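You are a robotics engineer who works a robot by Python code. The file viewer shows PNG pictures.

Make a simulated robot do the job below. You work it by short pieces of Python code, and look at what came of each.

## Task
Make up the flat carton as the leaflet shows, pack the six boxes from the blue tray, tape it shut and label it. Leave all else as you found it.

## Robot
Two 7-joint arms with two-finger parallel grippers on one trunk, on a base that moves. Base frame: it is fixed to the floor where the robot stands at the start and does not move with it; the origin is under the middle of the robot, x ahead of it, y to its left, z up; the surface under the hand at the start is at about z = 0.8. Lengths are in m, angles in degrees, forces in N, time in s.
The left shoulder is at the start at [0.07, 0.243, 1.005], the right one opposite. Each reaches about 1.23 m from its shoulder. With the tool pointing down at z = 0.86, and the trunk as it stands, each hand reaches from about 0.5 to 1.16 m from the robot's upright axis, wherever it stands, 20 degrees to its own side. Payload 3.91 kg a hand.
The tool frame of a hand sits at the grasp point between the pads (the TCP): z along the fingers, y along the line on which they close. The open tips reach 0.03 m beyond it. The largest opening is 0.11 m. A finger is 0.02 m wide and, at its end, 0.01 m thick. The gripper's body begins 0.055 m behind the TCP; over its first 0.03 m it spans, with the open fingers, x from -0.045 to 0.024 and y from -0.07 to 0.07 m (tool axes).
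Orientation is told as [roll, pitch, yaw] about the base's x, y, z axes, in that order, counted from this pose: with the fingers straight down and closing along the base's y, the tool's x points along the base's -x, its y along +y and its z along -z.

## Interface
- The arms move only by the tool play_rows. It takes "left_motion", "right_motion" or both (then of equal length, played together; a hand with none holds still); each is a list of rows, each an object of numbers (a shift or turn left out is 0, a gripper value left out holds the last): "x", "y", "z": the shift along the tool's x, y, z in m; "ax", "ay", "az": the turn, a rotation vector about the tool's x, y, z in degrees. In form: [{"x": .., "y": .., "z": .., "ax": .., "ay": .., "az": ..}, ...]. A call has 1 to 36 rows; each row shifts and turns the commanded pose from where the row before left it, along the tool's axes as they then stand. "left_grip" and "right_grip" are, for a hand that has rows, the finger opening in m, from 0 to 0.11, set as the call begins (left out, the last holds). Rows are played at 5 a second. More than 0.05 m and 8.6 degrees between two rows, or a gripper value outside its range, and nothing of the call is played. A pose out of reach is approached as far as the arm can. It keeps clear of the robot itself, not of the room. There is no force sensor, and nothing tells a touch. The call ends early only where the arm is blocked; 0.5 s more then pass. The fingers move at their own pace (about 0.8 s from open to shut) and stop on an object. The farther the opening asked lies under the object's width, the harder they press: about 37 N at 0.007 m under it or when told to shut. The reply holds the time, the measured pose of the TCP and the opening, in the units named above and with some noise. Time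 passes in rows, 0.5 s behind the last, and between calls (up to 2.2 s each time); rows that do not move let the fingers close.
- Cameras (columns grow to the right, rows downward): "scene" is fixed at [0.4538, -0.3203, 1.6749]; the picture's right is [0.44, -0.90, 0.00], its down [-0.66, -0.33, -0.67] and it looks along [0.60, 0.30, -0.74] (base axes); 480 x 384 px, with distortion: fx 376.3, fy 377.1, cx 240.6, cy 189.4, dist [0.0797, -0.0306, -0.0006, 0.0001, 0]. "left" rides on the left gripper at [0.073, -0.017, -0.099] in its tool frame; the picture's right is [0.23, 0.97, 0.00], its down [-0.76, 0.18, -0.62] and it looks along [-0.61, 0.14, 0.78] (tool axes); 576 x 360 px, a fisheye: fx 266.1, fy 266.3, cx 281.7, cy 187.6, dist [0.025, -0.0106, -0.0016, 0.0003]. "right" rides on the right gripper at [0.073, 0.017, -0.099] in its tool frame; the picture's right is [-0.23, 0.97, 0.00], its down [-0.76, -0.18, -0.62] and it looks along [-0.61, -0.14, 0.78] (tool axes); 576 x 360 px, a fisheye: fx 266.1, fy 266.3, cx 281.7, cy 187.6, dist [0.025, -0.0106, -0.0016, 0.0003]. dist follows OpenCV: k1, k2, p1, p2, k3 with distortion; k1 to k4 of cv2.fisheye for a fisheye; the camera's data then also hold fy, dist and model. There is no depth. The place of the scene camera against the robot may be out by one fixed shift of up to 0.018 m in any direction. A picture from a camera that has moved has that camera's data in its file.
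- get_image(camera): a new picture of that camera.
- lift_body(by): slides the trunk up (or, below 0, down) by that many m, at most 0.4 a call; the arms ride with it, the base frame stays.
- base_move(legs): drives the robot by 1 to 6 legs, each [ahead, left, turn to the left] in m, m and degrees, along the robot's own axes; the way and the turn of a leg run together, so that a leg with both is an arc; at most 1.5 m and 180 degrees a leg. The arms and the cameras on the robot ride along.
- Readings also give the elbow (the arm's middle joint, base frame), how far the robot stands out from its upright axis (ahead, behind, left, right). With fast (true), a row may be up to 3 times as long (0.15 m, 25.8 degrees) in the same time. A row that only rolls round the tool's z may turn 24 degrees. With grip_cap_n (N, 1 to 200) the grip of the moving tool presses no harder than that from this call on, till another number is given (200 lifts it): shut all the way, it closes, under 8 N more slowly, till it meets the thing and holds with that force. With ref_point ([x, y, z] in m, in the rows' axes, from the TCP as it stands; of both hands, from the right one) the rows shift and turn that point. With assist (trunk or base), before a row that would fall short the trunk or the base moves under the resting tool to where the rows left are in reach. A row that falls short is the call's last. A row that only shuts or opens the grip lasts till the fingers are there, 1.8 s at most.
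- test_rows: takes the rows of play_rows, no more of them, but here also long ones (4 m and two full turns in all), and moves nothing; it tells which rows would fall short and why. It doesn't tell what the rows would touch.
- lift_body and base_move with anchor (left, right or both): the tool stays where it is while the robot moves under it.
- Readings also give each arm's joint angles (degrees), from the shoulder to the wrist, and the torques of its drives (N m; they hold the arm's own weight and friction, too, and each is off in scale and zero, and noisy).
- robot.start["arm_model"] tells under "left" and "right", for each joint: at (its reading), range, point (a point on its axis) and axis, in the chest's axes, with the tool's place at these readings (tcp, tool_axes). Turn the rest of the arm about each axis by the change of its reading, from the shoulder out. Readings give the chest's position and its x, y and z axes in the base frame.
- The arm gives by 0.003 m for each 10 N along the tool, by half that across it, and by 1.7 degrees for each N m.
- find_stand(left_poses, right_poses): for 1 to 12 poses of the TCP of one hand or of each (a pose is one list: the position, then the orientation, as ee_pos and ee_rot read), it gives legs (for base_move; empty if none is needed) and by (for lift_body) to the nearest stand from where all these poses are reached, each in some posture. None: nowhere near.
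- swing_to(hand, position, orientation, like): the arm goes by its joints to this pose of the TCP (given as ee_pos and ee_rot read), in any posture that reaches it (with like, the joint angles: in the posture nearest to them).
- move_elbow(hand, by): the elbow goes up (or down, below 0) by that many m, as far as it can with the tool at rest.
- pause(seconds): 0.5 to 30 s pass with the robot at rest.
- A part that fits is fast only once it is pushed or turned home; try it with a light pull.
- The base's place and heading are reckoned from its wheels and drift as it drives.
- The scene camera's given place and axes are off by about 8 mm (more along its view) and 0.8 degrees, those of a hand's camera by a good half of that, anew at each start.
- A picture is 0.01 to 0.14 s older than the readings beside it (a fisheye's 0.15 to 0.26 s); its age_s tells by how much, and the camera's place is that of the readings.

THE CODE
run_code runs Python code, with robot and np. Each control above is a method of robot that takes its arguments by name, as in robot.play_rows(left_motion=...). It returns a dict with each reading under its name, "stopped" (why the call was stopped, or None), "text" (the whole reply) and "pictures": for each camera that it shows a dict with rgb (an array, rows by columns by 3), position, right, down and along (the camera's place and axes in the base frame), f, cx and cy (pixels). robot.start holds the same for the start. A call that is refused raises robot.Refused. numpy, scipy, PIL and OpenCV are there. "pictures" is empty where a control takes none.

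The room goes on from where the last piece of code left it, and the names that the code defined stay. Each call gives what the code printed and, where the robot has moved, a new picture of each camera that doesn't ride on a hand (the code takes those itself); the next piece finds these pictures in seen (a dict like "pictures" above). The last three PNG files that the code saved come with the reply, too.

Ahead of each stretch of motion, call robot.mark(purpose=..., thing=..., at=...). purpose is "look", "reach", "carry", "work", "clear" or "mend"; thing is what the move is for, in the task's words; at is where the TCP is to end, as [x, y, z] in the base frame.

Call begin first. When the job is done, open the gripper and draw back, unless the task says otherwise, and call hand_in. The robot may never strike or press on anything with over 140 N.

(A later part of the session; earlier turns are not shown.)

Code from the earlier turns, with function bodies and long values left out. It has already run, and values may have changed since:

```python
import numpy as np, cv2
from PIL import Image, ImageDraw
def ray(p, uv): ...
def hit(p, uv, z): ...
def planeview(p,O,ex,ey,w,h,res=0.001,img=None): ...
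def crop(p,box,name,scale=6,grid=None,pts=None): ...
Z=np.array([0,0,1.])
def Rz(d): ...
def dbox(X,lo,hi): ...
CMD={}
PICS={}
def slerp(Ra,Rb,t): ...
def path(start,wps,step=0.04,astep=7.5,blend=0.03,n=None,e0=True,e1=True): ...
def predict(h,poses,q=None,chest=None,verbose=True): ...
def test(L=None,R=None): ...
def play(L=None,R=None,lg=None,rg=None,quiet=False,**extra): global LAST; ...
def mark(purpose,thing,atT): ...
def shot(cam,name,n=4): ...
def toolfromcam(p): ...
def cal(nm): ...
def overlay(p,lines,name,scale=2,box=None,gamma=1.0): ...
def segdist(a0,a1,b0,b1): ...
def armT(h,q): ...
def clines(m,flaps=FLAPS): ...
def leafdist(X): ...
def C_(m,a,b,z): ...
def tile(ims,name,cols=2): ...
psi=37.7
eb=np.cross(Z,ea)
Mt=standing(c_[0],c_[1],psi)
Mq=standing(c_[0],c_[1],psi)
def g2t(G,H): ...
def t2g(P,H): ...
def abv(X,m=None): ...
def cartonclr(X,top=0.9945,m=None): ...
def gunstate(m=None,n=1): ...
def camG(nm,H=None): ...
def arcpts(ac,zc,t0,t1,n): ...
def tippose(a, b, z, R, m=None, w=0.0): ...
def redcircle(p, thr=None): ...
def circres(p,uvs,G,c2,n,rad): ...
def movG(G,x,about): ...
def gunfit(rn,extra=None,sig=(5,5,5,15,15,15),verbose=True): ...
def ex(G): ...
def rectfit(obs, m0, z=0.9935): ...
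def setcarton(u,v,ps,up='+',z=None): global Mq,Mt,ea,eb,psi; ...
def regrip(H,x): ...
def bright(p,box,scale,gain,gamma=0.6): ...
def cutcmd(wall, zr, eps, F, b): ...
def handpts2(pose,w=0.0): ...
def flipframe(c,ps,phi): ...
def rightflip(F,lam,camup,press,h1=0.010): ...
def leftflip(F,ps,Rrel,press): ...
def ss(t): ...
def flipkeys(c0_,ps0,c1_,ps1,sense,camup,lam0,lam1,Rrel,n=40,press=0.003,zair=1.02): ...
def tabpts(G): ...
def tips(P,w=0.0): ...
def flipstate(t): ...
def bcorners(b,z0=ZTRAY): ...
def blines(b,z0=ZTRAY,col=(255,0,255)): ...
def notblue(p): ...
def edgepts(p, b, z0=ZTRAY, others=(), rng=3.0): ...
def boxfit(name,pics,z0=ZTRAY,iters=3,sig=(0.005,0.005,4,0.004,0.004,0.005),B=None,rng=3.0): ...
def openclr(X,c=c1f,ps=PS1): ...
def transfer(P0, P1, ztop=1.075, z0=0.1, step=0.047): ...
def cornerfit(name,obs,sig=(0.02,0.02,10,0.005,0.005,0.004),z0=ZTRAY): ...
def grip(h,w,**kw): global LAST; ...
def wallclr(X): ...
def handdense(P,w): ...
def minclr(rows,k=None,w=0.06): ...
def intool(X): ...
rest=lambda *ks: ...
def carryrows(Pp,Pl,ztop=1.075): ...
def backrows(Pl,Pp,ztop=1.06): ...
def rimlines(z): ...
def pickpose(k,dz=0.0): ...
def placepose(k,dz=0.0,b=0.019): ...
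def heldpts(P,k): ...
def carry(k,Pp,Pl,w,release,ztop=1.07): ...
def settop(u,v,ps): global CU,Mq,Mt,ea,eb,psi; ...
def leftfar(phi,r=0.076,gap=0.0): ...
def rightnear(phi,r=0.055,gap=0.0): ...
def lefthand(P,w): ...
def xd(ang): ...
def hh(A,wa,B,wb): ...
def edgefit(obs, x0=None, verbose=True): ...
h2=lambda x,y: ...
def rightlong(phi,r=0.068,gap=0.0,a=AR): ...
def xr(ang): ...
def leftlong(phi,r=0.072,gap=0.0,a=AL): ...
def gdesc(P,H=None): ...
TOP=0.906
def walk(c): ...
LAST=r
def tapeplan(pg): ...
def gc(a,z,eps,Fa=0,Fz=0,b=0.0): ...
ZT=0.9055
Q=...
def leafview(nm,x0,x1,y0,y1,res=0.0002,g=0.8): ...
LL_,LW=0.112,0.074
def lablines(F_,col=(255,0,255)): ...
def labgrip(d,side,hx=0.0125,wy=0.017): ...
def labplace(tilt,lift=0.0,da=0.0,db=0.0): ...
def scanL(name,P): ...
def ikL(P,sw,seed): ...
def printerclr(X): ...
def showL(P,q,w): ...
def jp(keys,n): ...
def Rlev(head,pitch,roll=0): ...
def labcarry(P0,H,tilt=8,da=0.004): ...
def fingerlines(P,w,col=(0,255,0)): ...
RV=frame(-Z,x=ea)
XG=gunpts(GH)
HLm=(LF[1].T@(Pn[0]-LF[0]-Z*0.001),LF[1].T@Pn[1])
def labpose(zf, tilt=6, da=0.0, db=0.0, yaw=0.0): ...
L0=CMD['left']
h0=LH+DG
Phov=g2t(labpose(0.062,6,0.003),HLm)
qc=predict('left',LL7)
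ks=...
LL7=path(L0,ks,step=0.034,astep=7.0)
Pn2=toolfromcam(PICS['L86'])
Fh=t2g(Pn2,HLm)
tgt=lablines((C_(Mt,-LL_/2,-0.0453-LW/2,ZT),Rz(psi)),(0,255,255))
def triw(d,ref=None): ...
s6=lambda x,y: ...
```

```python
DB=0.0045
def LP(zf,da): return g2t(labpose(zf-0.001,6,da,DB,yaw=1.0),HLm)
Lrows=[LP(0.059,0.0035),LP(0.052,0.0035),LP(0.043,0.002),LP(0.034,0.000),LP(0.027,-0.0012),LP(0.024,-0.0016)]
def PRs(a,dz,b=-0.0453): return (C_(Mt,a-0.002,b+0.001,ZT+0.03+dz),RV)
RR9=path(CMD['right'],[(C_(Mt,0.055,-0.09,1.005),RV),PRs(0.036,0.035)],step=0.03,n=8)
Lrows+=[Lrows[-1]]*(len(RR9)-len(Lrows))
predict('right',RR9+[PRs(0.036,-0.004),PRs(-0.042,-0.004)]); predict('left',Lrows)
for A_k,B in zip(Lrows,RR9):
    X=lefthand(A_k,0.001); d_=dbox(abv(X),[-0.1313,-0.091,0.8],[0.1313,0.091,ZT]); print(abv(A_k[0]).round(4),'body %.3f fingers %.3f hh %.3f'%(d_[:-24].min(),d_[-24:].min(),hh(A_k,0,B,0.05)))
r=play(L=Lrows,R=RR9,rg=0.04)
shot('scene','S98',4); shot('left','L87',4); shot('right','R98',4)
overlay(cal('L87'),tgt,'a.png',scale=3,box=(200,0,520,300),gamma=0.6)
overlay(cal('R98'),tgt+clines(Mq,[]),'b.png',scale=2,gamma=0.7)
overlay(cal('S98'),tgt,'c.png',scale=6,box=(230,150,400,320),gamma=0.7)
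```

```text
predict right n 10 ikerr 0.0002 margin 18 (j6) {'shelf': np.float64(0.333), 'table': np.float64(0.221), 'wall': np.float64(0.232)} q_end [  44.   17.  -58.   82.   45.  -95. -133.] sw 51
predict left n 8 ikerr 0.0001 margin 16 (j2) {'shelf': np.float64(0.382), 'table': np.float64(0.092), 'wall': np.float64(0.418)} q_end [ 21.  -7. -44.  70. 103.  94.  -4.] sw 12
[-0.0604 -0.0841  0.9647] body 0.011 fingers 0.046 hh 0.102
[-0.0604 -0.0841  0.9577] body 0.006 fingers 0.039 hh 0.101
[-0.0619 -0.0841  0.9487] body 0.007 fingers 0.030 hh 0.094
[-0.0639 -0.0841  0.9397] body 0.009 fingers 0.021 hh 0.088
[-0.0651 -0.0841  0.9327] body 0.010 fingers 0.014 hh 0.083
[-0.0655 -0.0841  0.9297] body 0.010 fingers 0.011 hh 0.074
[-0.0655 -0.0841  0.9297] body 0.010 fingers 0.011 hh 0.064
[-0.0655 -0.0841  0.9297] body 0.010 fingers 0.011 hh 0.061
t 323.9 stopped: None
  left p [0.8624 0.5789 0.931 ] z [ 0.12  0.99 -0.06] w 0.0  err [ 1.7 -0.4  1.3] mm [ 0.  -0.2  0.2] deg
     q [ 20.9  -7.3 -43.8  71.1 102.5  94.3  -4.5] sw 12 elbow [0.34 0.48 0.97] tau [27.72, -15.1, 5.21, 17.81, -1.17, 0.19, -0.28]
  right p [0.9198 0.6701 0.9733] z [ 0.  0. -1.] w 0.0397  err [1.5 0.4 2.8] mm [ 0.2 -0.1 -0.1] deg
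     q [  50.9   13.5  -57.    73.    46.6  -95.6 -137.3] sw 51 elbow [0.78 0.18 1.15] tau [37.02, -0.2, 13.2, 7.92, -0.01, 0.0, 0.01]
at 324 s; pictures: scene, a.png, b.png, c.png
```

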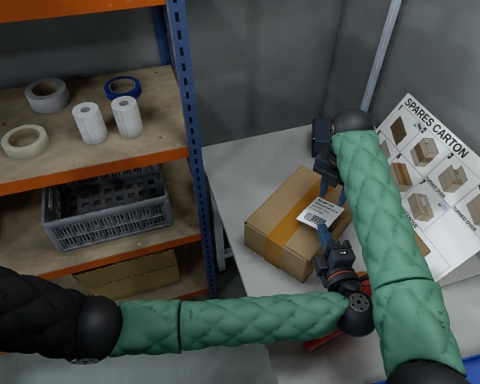

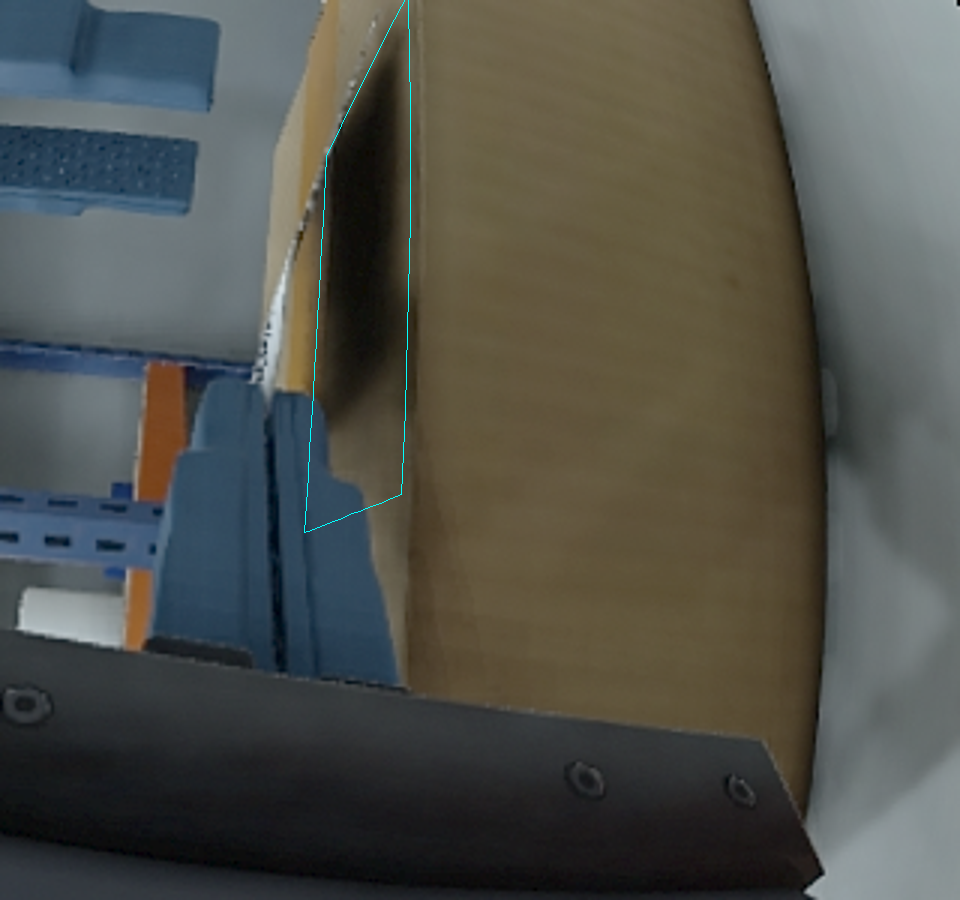

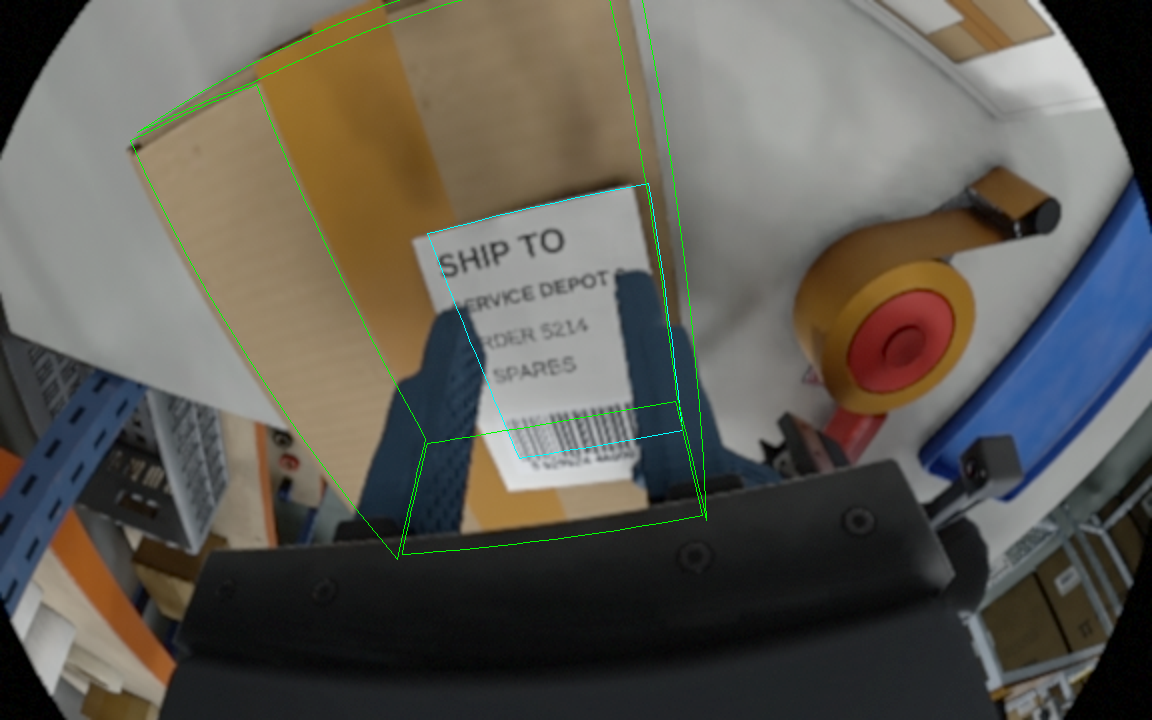

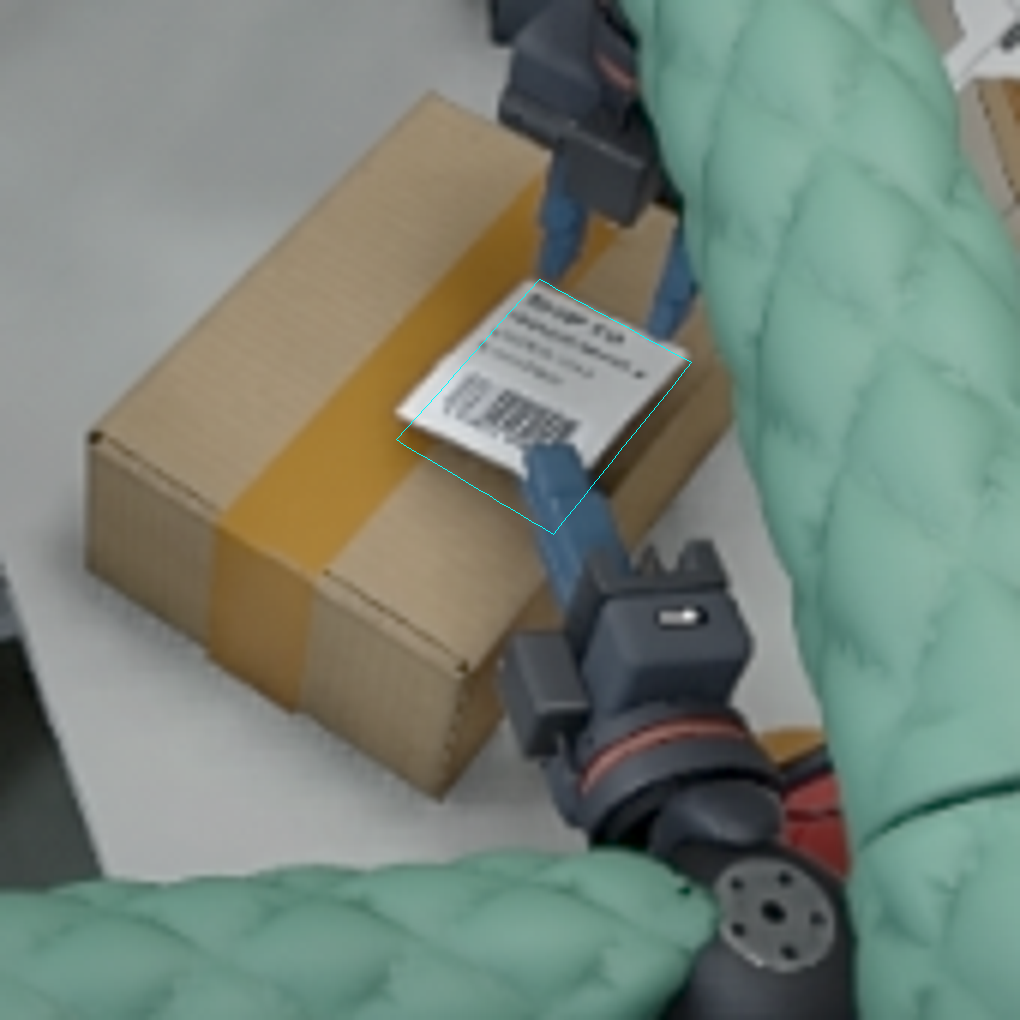

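```python
BLb=-0.0432
rows_=[PRs(0.040,0.024,BLb),PRs(0.042,0.010,BLb),PRs(0.042,0.001,BLb),PRs(0.042,-0.0045,BLb),PRs(0.042,-0.007,BLb)]
mark('work','label, pressed on',rows_[-1][0])
r=play(R=rows_)
shot('scene','S99',3); shot('left','L88',4); shot('right','R99',4)
overlay(cal('L88'),[],'a.png',scale=3,box=(200,0,520,300),gamma=0.6)
overlay(cal('R99'),tgt,'b.png',scale=2,gamma=0.7)
```

```text
t 325.0 stopped: None
  right p [0.9248 0.6724 0.9362] z [ 0.01 -0.   -1.  ] w 0.0399  err [ 2.9 -2.4  7.7] mm [-0.1 -0.4 -0.1] deg
     q [  50.1   12.3  -57.9   68.8   45.6  -92.2 -138.9] sw 51 elbow [0.77 0.19 1.14] tau [31.06, -0.86, 9.08, 7.39, 0.13, 0.63, -0.17]
at 325 s; pictures: scene, a.png, b.png
```

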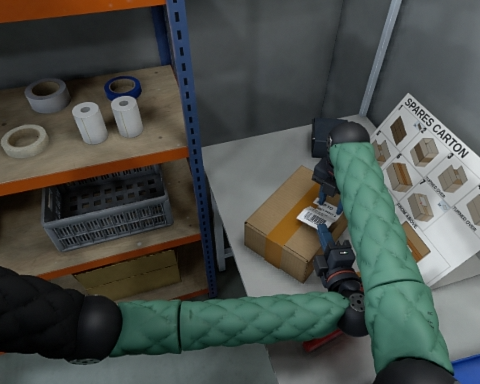

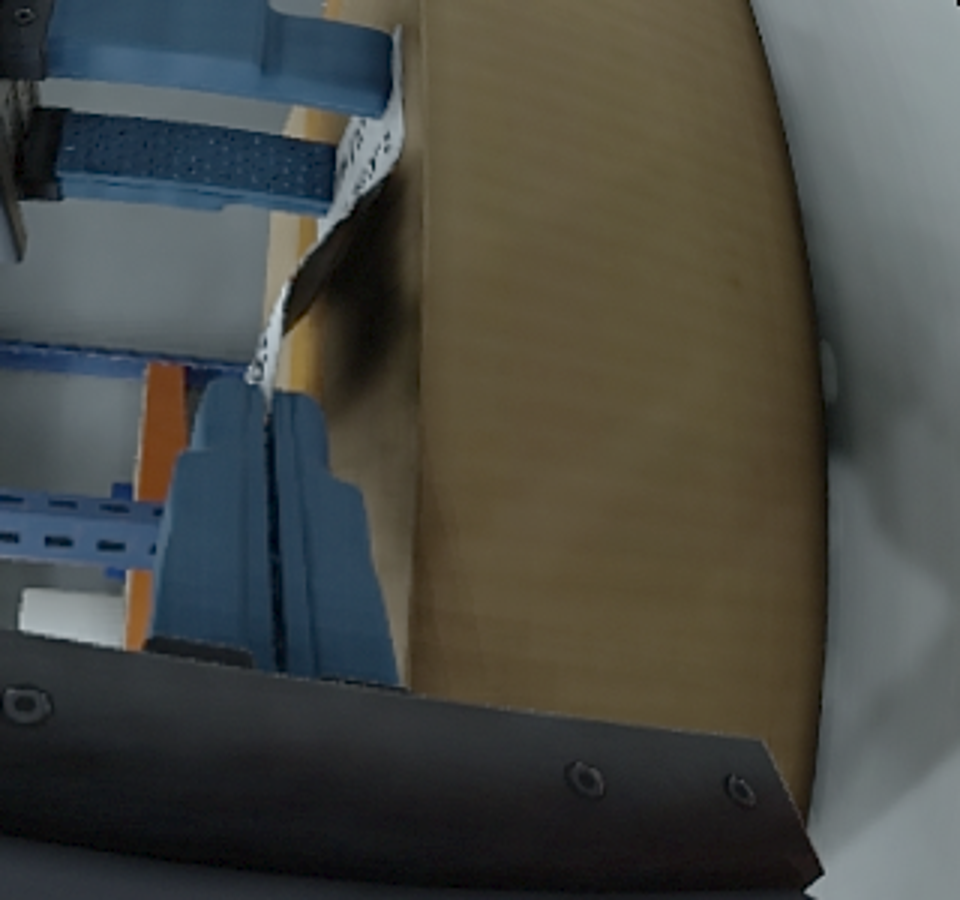

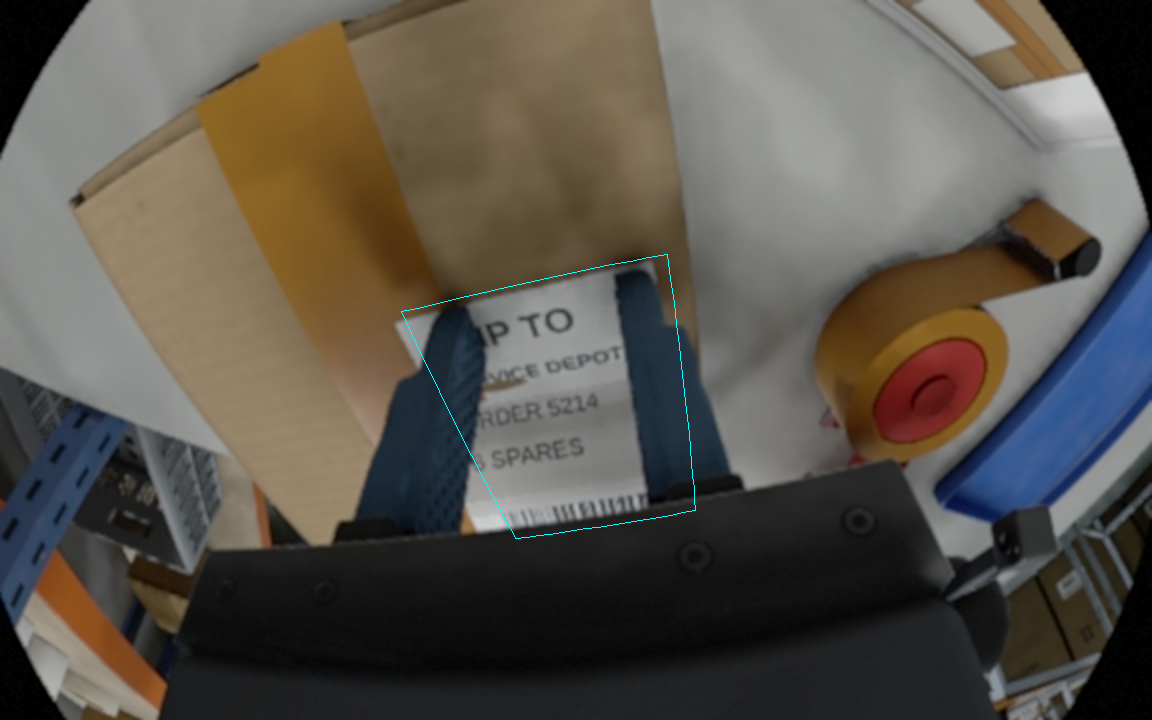

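```python
L0=CMD['left']; zt=L0[1][:,2]
Lfin=(np.array([0.735,0.505,0.955]),Rlev(72,4))
rows_=[L0,L0]+path(L0,[(L0[0]-zt*0.042,L0[1]),(np.array([0.82,0.505,0.945]),slerp(L0[1],Lfin[1],0.3)),Lfin],step=0.028,blend=0.015)
ql=predict('left',rows_); Pj2=armT('right',LAST['right_joint angles'])[2]
for P,q in zip(rows_,ql):
    X=lefthand(P,0.008); Pj=armT('left',q)[2]; print(P[0].round(3),'carton %.3f gun %.3f forearm %.3f'%(cartonclr(X,ZT),np.linalg.norm(X[:,None]-XG[None],axis=2).min(),segdist(Pj[3],Pj[5],Pj2[3],Pj2[5])),q.round(0))
mark('clear','label',Lfin[0])
r=play(L=rows_,lg=0.008)
shot('scene','S100',3); shot('left','L89',4); shot('right','R100',4)
overlay(cal('L89'),[],'a.png',scale=2,gamma=0.6)
overlay(cal('R100'),tgt,'b.png',scale=2,gamma=0.7)
overlay(cal('S100'),tgt,'c.png',scale=6,box=(230,150,400,320),gamma=0.7)
```

```text
predict left n 10 ikerr 0.0001 margin 14 (j2) {'shelf': np.float64(0.381), 'table': np.float64(0.092), 'wall': np.float64(0.422)} q_end [  8.   2. -51.  95. 101.  92.  -8.] sw 10
[0.861 0.579 0.93 ] carton 0.008 gun 0.026 forearm 0.193 [ 21.  -7. -44.  70. 103.  94.  -4.]
[0.861 0.579 0.93 ] carton 0.008 gun 0.026 forearm 0.193 [ 21.  -7. -44.  70. 103.  94.  -4.]
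[0.859 0.567 0.93 ] carton 0.008 gun 0.026 forearm 0.193 [ 21.  -8. -44.  70. 102.  94.  -4.]
[0.854 0.541 0.933] carton 0.012 gun 0.026 forearm 0.190 [ 20.  -9. -45.  71. 101.  96.  -5.]
[0.837 0.521 0.939] carton 0.018 gun 0.041 forearm 0.184 [ 17.  -8. -47.  75. 101.  96.  -6.]
[0.816 0.506 0.945] carton 0.024 gun 0.051 forearm 0.181 [ 15.  -7. -48.  80. 100.  96.  -7.]
[0.789 0.505 0.949] carton 0.028 gun 0.055 forearm 0.186 [ 13.  -4. -49.  85. 101.  94.  -8.]
[0.762 0.505 0.952] carton 0.042 gun 0.060 forearm 0.198 [ 10.  -1. -50.  90. 101.  93.  -8.]
[0.743 0.505 0.954] carton 0.055 gun 0.062 forearm 0.209 [  9.   1. -51.  93. 101.  92.  -8.]
[0.735 0.505 0.955] carton 0.060 gun 0.065 forearm 0.214 [  8.   2. -51.  95. 101.  92.  -8.]
t 328.1 stopped: None
  left p [0.737  0.5063 0.9556] z [ 0.3   0.95 -0.07] w 0.0079  err [2.  1.3 0.6] mm [-0.1 -0.2  0.3] deg
     q [  9.3   2.6 -52.7  95.2 102.3  93.8  -8.1] sw 12 elbow [0.2  0.5  0.93] tau [18.1, -11.88, 5.77, 17.41, -1.23, 0.14, -0.19]
at 328 s; pictures: scene, a.png, b.png, c.png
```

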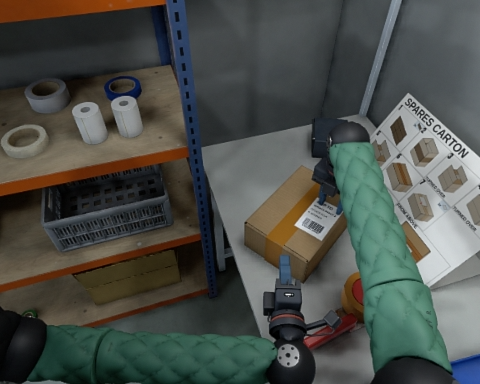

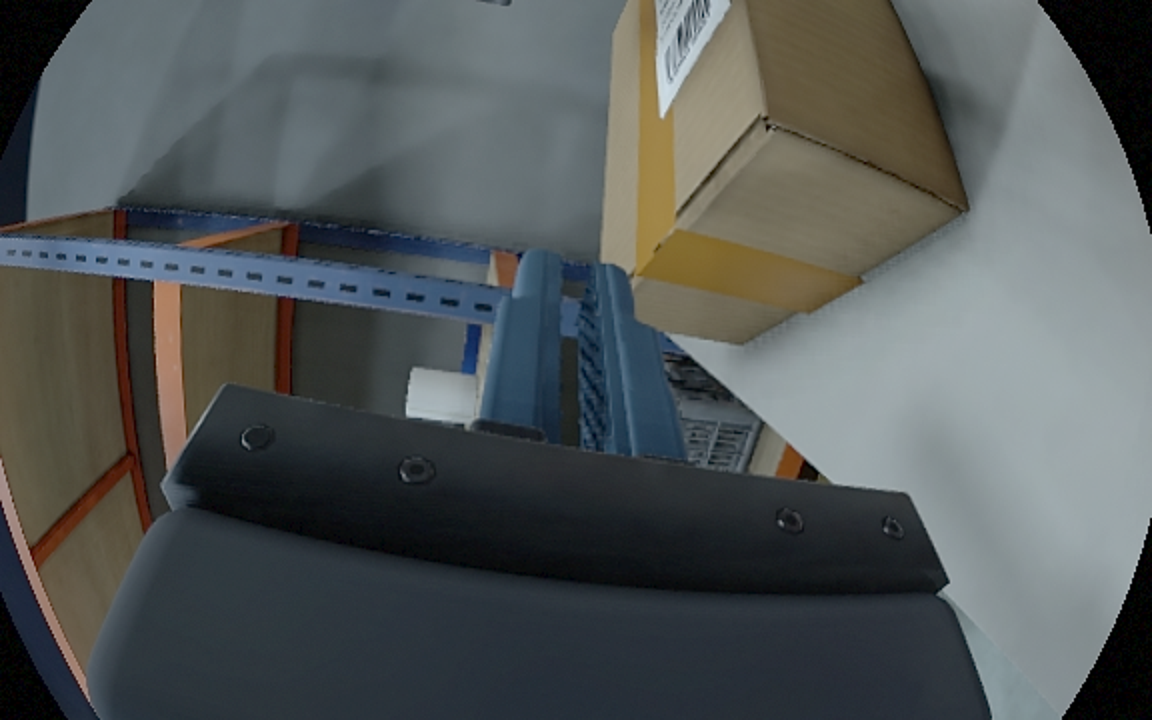

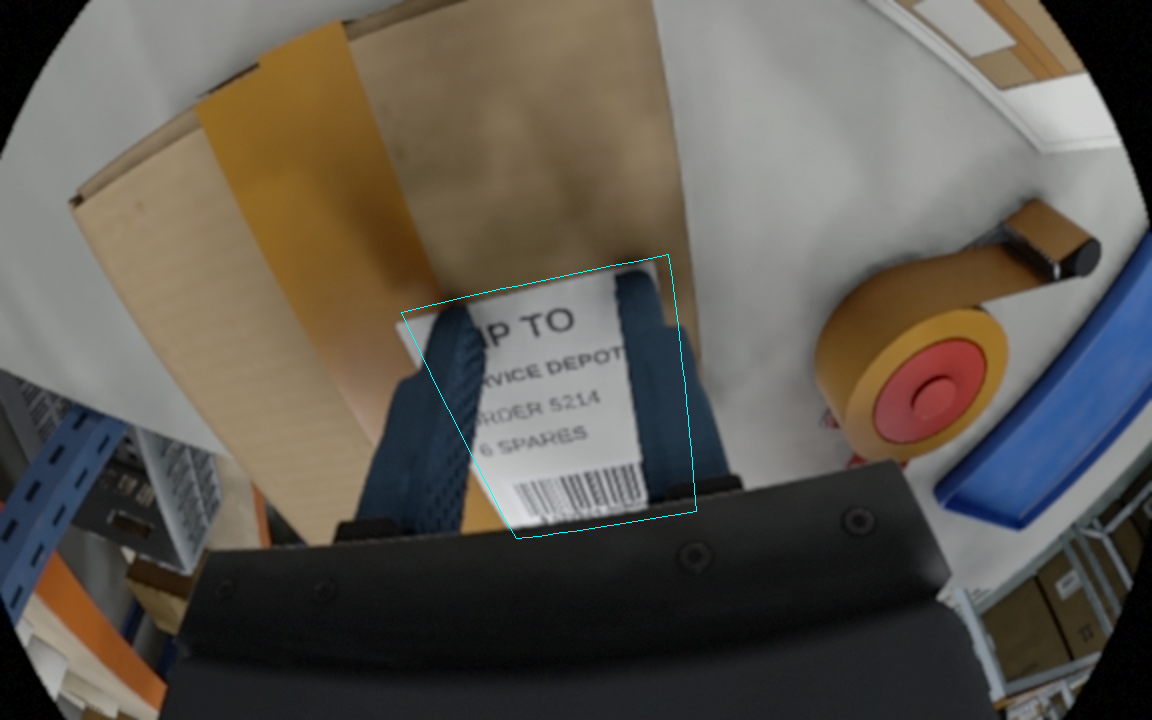

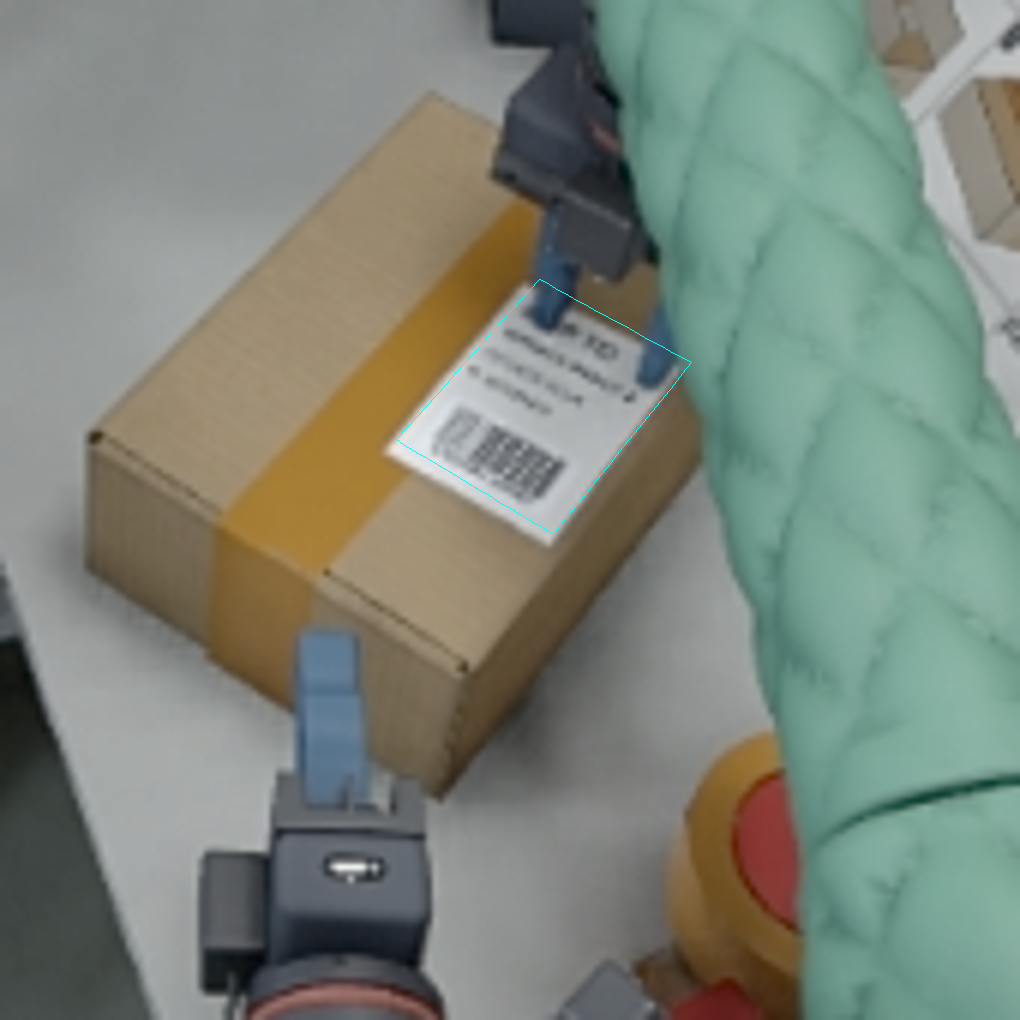

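```python
rows_=[]; a_prev=0.042
for a_k in (0.011,-0.014,-0.037):
    rows_+=[PRs(a_prev-0.002,0.006,BLb),PRs(a_k+0.003,0.008,BLb),PRs(a_k,-0.001,BLb),PRs(a_k,-0.007,BLb),PRs(a_k,-0.0075,BLb),PRs(a_k,-0.0075,BLb)]; a_prev=a_k
rows_+=[PRs(-0.038,-0.0038,BLb),PRs(-0.043,-0.0035,BLb),PRs(-0.048,-0.0035,BLb)]
qr=predict('right',rows_); Pj=armT('left',LAST['left_joint angles'])[2]; Pj2=armT('right',qr[-1])[2]
print('hh',min(hh(CMD['left'],0.008,B,0.04) for B in rows_),'forearms',segdist(Pj[3],Pj[5],Pj2[3],Pj2[5]))
mark('work','label, pressed on',rows_[-1][0])
r=play(R=rows_)
shot('scene','S101',3); shot('left','L90',3); shot('right','R101',4)
overlay(cal('R101'),tgt,'b.png',scale=2,gamma=0.7)
overlay(cal('S101'),tgt+clines(Mq,[]),'c.png',scale=6,box=(230,150,400,320),gamma=0.7)
```

```text
predict right n 21 ikerr 0.0002 margin 19 (j6) {'shelf': np.float64(0.331), 'table': np.float64(0.222), 'wall': np.float64(0.34)} q_end [  44.   17.  -59.   82.   45.  -95. -133.] sw 51
hh 0.08743531537094733 forearms 0.18094691705437965
t 332.5 stopped: None
  right p [0.8519 0.6216 0.9352] z [ 0.01  0.   -1.  ] w 0.0397  err [ 3.1 -0.8  3.2] mm [ 0.2 -0.4 -0. ] deg
     q [  44.    17.6  -58.    84.2   44.3  -96.  -132. ] sw 51 elbow [0.76 0.13 1.1 ] tau [30.86, 0.84, 11.57, 8.66, 0.17, -0.03, 0.11]
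at 333 s; pictures: scene, b.png, c.png
```

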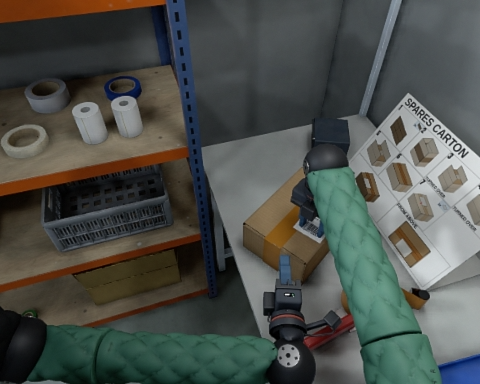

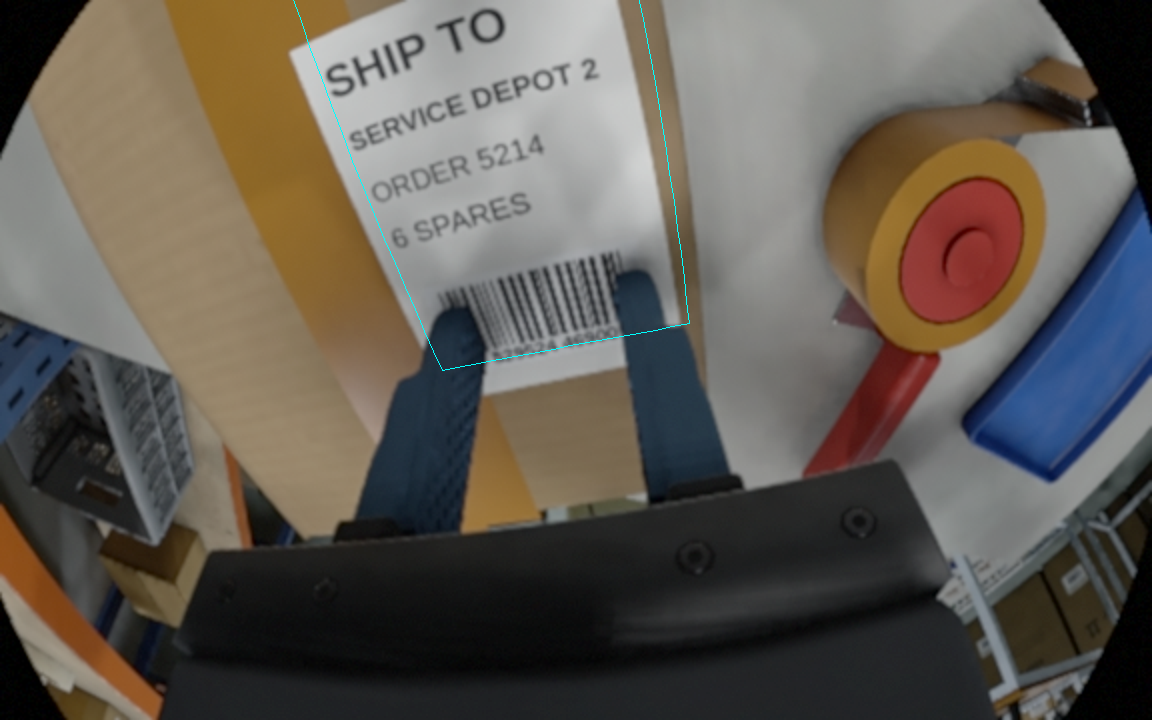

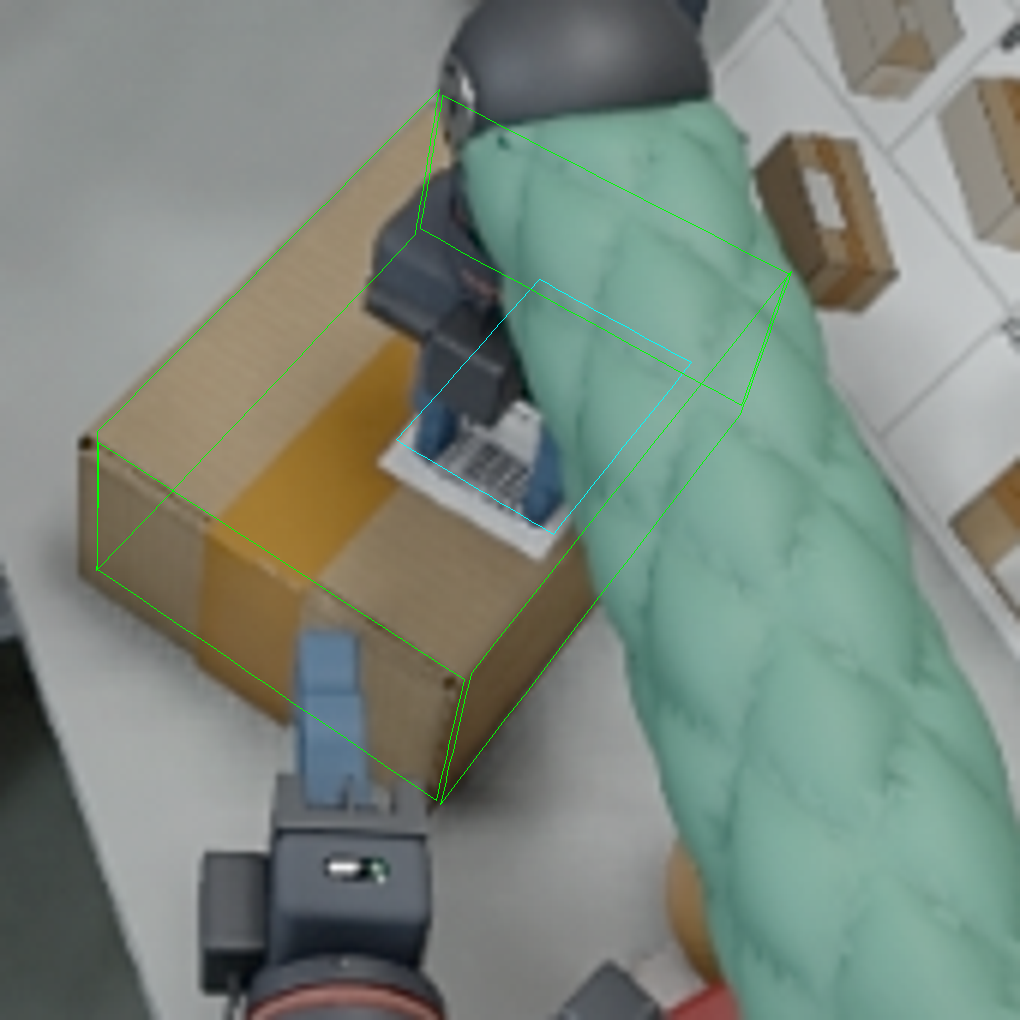

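```python
ims=[]
for n in ('R95','R96','R97'):
    im=planeview(cal(n),C_(Mt,0.1320,-0.11,0.92),eb,-Z,0.22,0.135,0.0004); ims.append(Image.fromarray(np.clip((im/255.)**0.6*255,0,255).astype(np.uint8)))
tile(ims,'a.png',cols=3); print(abv(cal('R97')['position']))
```

```text
[ 0.15566251 -0.21451795  1.11721616]
at 333 s; pictures: a.png
```

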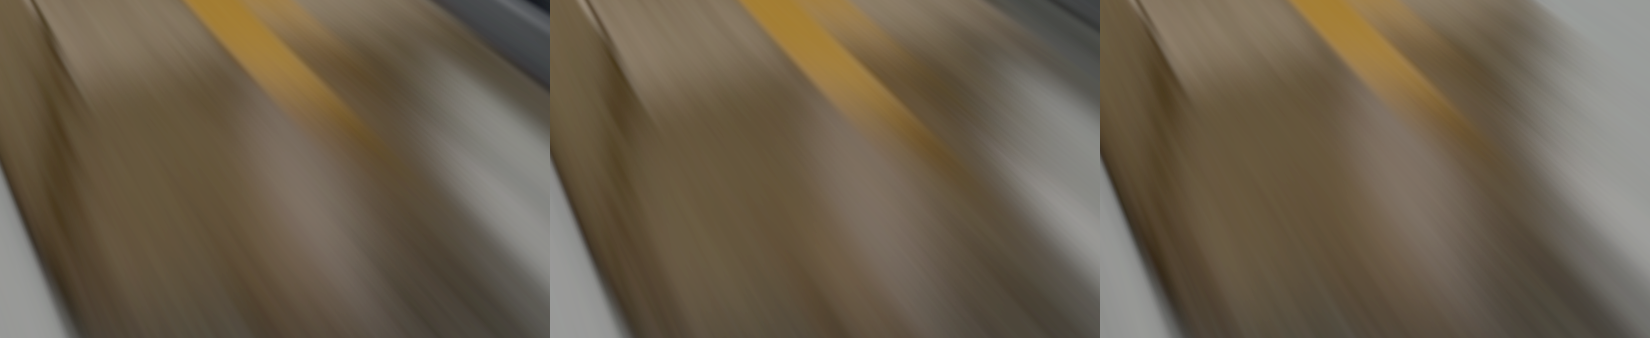

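```python
R0=CMD['right']; L0=CMD['left']
Rend=(C_(Mt,0.125,-0.165,1.025),RV); Lend=(np.array([0.655,0.50,1.0]),Rlev(62,10))
RRf=path(R0,[(R0[0]+Z*0.045,RV),(C_(Mt,0.02,-0.095,1.015),RV),Rend],step=0.035,blend=0.02)
LLf=path(L0,[Lend],n=len(RRf))
qr=predict('right',RRf); ql=predict('left',LLf)
print(min(leafdist(handdense(B,0.08)).min() for B in RRf),min(hh(A_k,0.08,B,0.08) for A_k,B in zip(LLf,RRf)),min(cartonclr(lefthand(A_k,0.08),ZT) for A_k in LLf))
mark('clear','carton',Rend[0])
r=play(L=LLf[:2],R=RRf[:2],quiet=True)
r=play(L=LLf[2:],R=RRf[2:],lg=0.08,rg=0.08)
shot('scene','S102',5); shot('left','L91',3); shot('right','R102',5)
overlay(cal('R102'),[],'b.png',scale=2,gamma=0.7)
overlay(cal('S102'),[],'a.png',scale=2)
overlay(cal('S102'),[],'c.png',scale=6,box=(230,140,400,310),gamma=0.8)
```

```text
predict right n 10 ikerr 0.0001 margin 16 (j6) {'shelf': np.float64(0.332), 'table': np.float64(0.224), 'wall': np.float64(0.197)} q_end [  58.   15.  -54.   59.   50.  -94. -151.] sw 53
predict left n 10 ikerr 0.0002 margin 22 (j6) {'shelf': np.float64(0.336), 'table': np.float64(0.122), 'wall': np.float64(0.531)} q_end [  3.  11. -54. 113. 110.  89. -16.] sw 13
0.07409512618437873 0.08652605263563042 0.05617937529193631
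t 335.9 stopped: None
  left p [0.6577 0.5008 1.0023] z [ 0.47  0.87 -0.17] w 0.0805  err [2.7 0.8 2.3] mm [-0.1 -0.2 -0.2] deg
     q [  3.   10.7 -54.  113.9 109.4  89.1 -16.7] sw 12 elbow [0.11 0.53 0.93] tau [11.93, -5.68, 5.49, 17.39, -1.17, -0.18, -0.18]
  right p [1.0653 0.6241 1.0297] z [ 0.  0. -1.] w 0.0798  err [ 2.7 -0.7  4.7] mm [ 0.3 -0.  -0.2] deg
     q [  58.    16.3  -53.5   61.4   50.4  -94.8 -149.9] sw 53 elbow [0.82 0.18 1.2 ] tau [40.65, 4.98, 12.43, 8.71, -0.1, 0.1, 0.02]
at 336 s; pictures: scene, b.png, a.png, c.png
```

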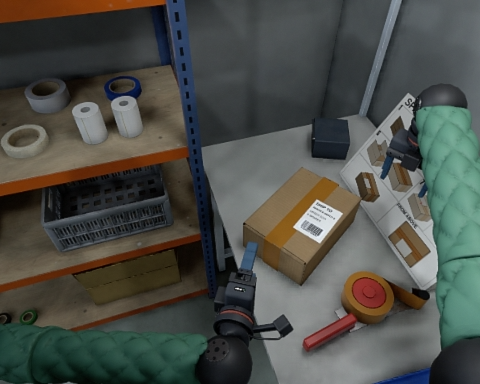

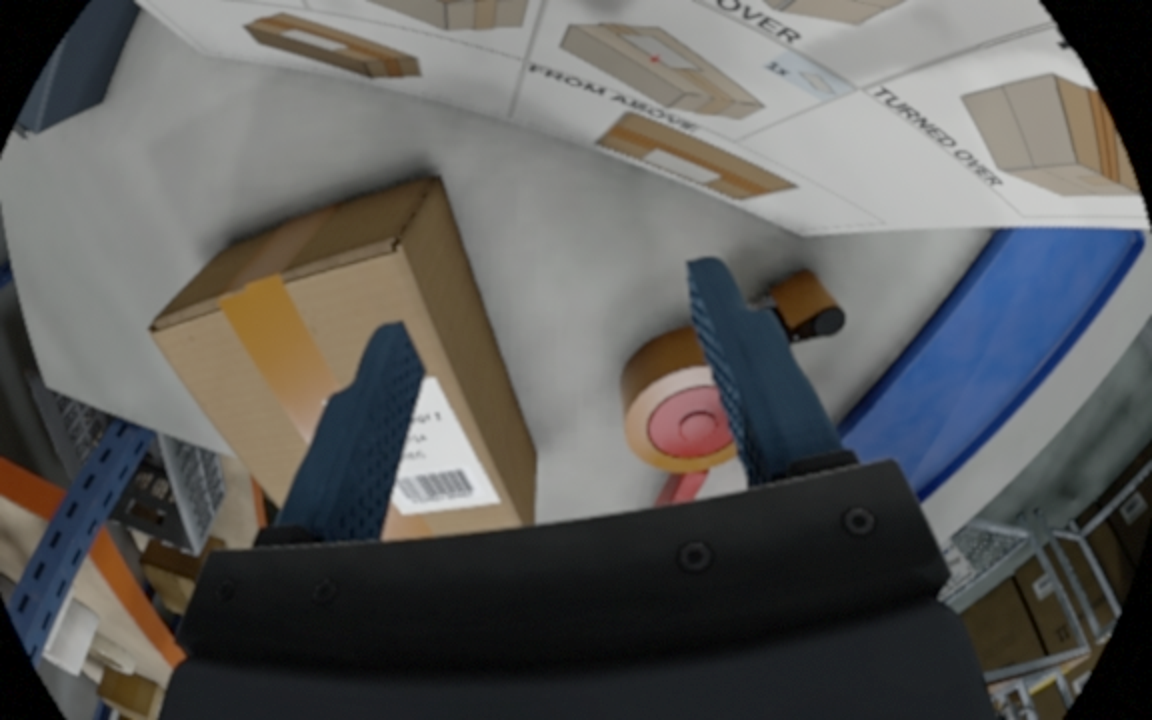

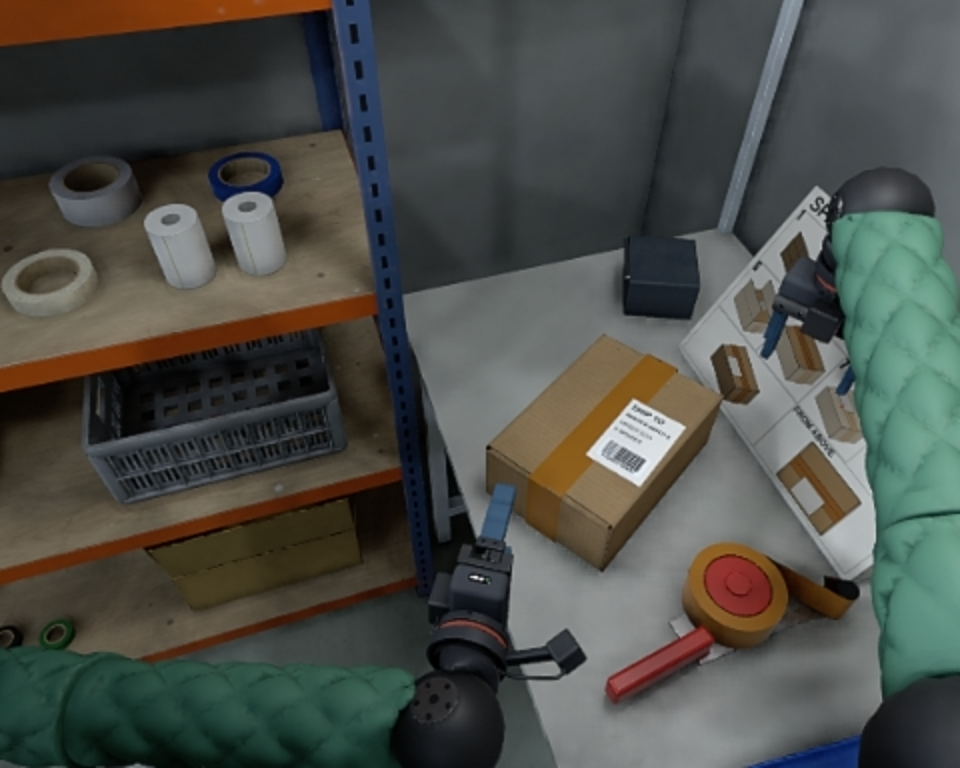

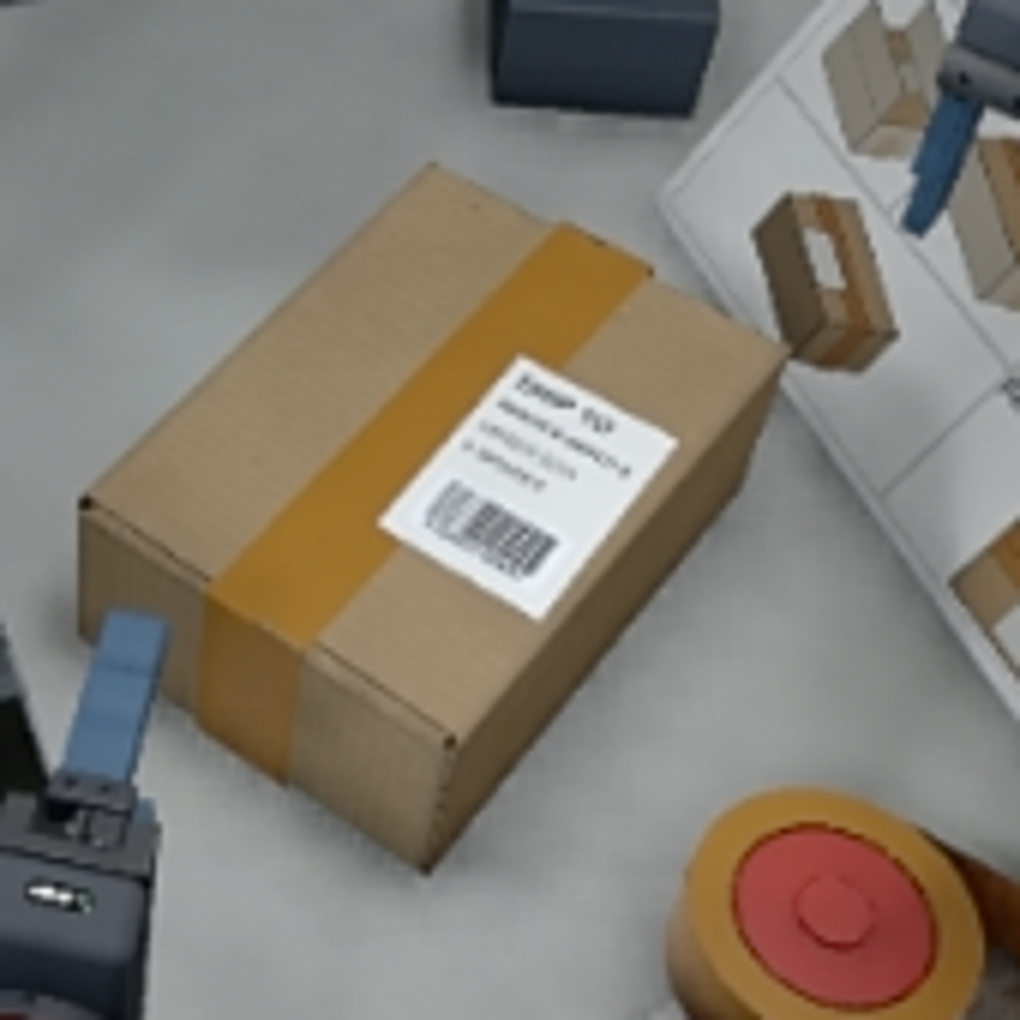

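```python
p=cal('S102'); s6b=lambda x,y:(230+x/6-0.5,140+y/6-0.5)
top=np.array([hit(p,s6b(*c),0.905) for c in ((82,500),(433,163),(790,345),(452,745))]); lab_=np.array([hit(p,s6b(*c),0.9055) for c in ((378,523),(519,354),(681,440),(539,621))])
cc=top.mean(0); e1=(top[1]-top[0]+top[2]-top[3]); e1/=np.linalg.norm(e1); e2=np.cross(Z,e1)
print('carton centre',cc.round(3),'corners',((top-cc)@np.stack([e1,e2],1)).round(3).tolist()); Lb_=(lab_-cc)@np.stack([e1,e2],1); print('label',Lb_.round(3).tolist(),'centre',Lb_.mean(0).round(4))
d_=Lb_[1]-Lb_[0]+Lb_[2]-Lb_[3]; print('label yaw',np.degrees(np.arctan2(d_[1],d_[0])).round(1))
def wallview(n,a,sgn):
    O=np.r_[cc[:2],0]+e1*a-sgn*e2*0.11+Z*0.92; im=planeview(cal(n),O,sgn*e2,-Z,0.22,0.135,0.0004); return Image.fromarray(np.clip((im/255.)**0.6*255,0,255).astype(np.uint8))
tile([wallview('R102',0.132,1),wallview('L91',-0.132,-1)],'a.png')
first=[k for k,v in PICS.items() if k[0]=='S'][:12]; print(first)
same=[k for k,v in PICS.items() if k[0]=='S' and np.allclose(v['position'],PICS['S102']['position'],atol=1e-6)]; print(same[:3])
tile([Image.fromarray(PICS[same[0]]['rgb']).resize((720,576)),Image.fromarray(PICS['S102']['rgb']).resize((720,576))],'b.png')
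```

```text
carton centre [0.858 0.681 0.905] corners [[-0.131, 0.09], [0.127, 0.091], [0.132, -0.091], [-0.128, -0.09]]
label [[-0.062, -0.01], [0.052, -0.004], [0.056, -0.082], [-0.06, -0.086]] centre [-0.0034 -0.0455]
label yaw 2.3
['S0', 'S1', 'S2', 'S3', 'S6', 'S7', 'S8', 'S12', 'S13', 'S14', 'S15', 'S16']
['S3', 'S6', 'S7']
at 336 s; pictures: a.png, b.png
```

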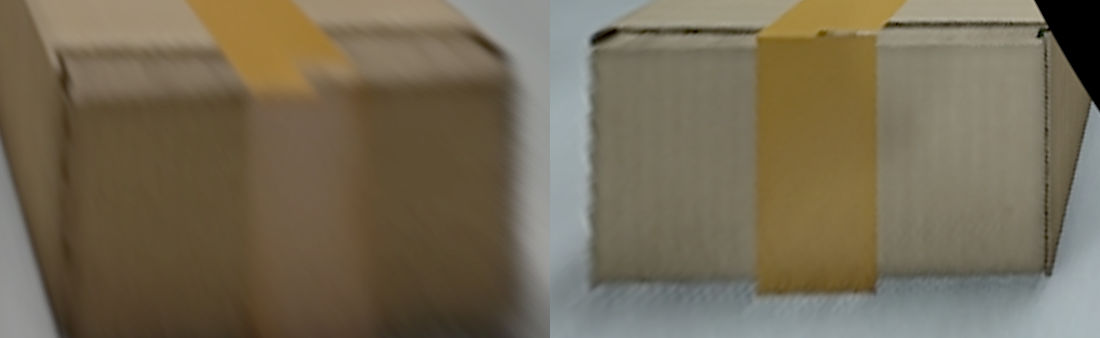

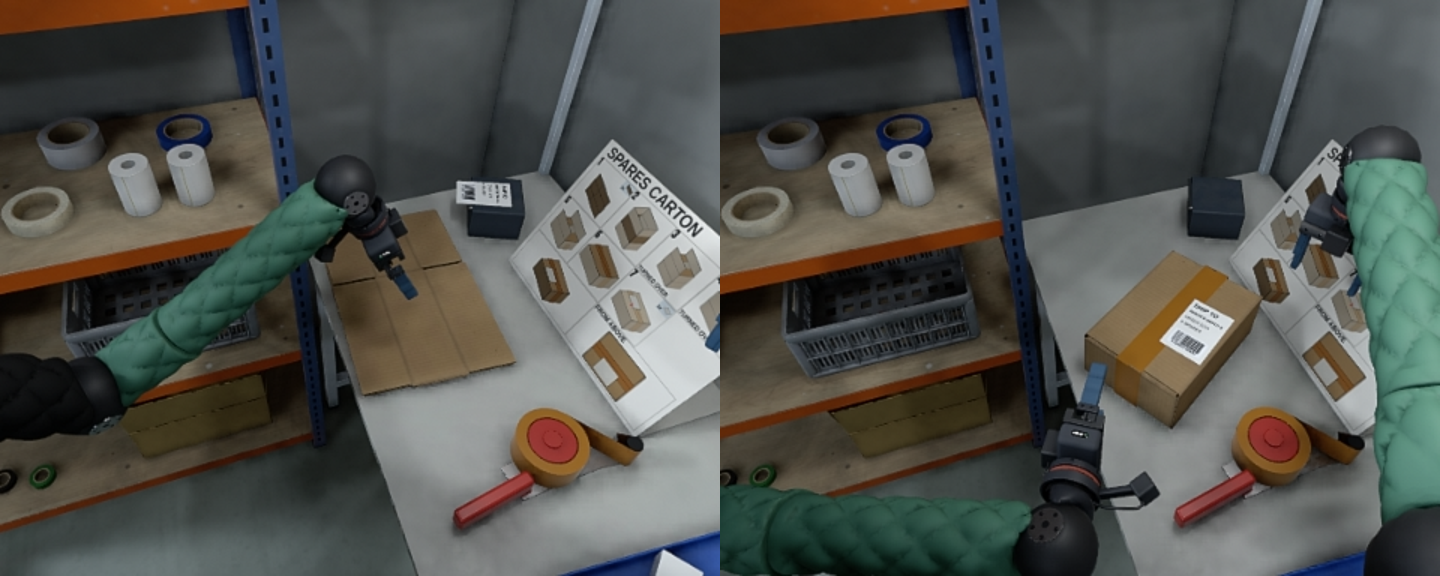

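Request:
hand_in()

```text
Handed in.
```

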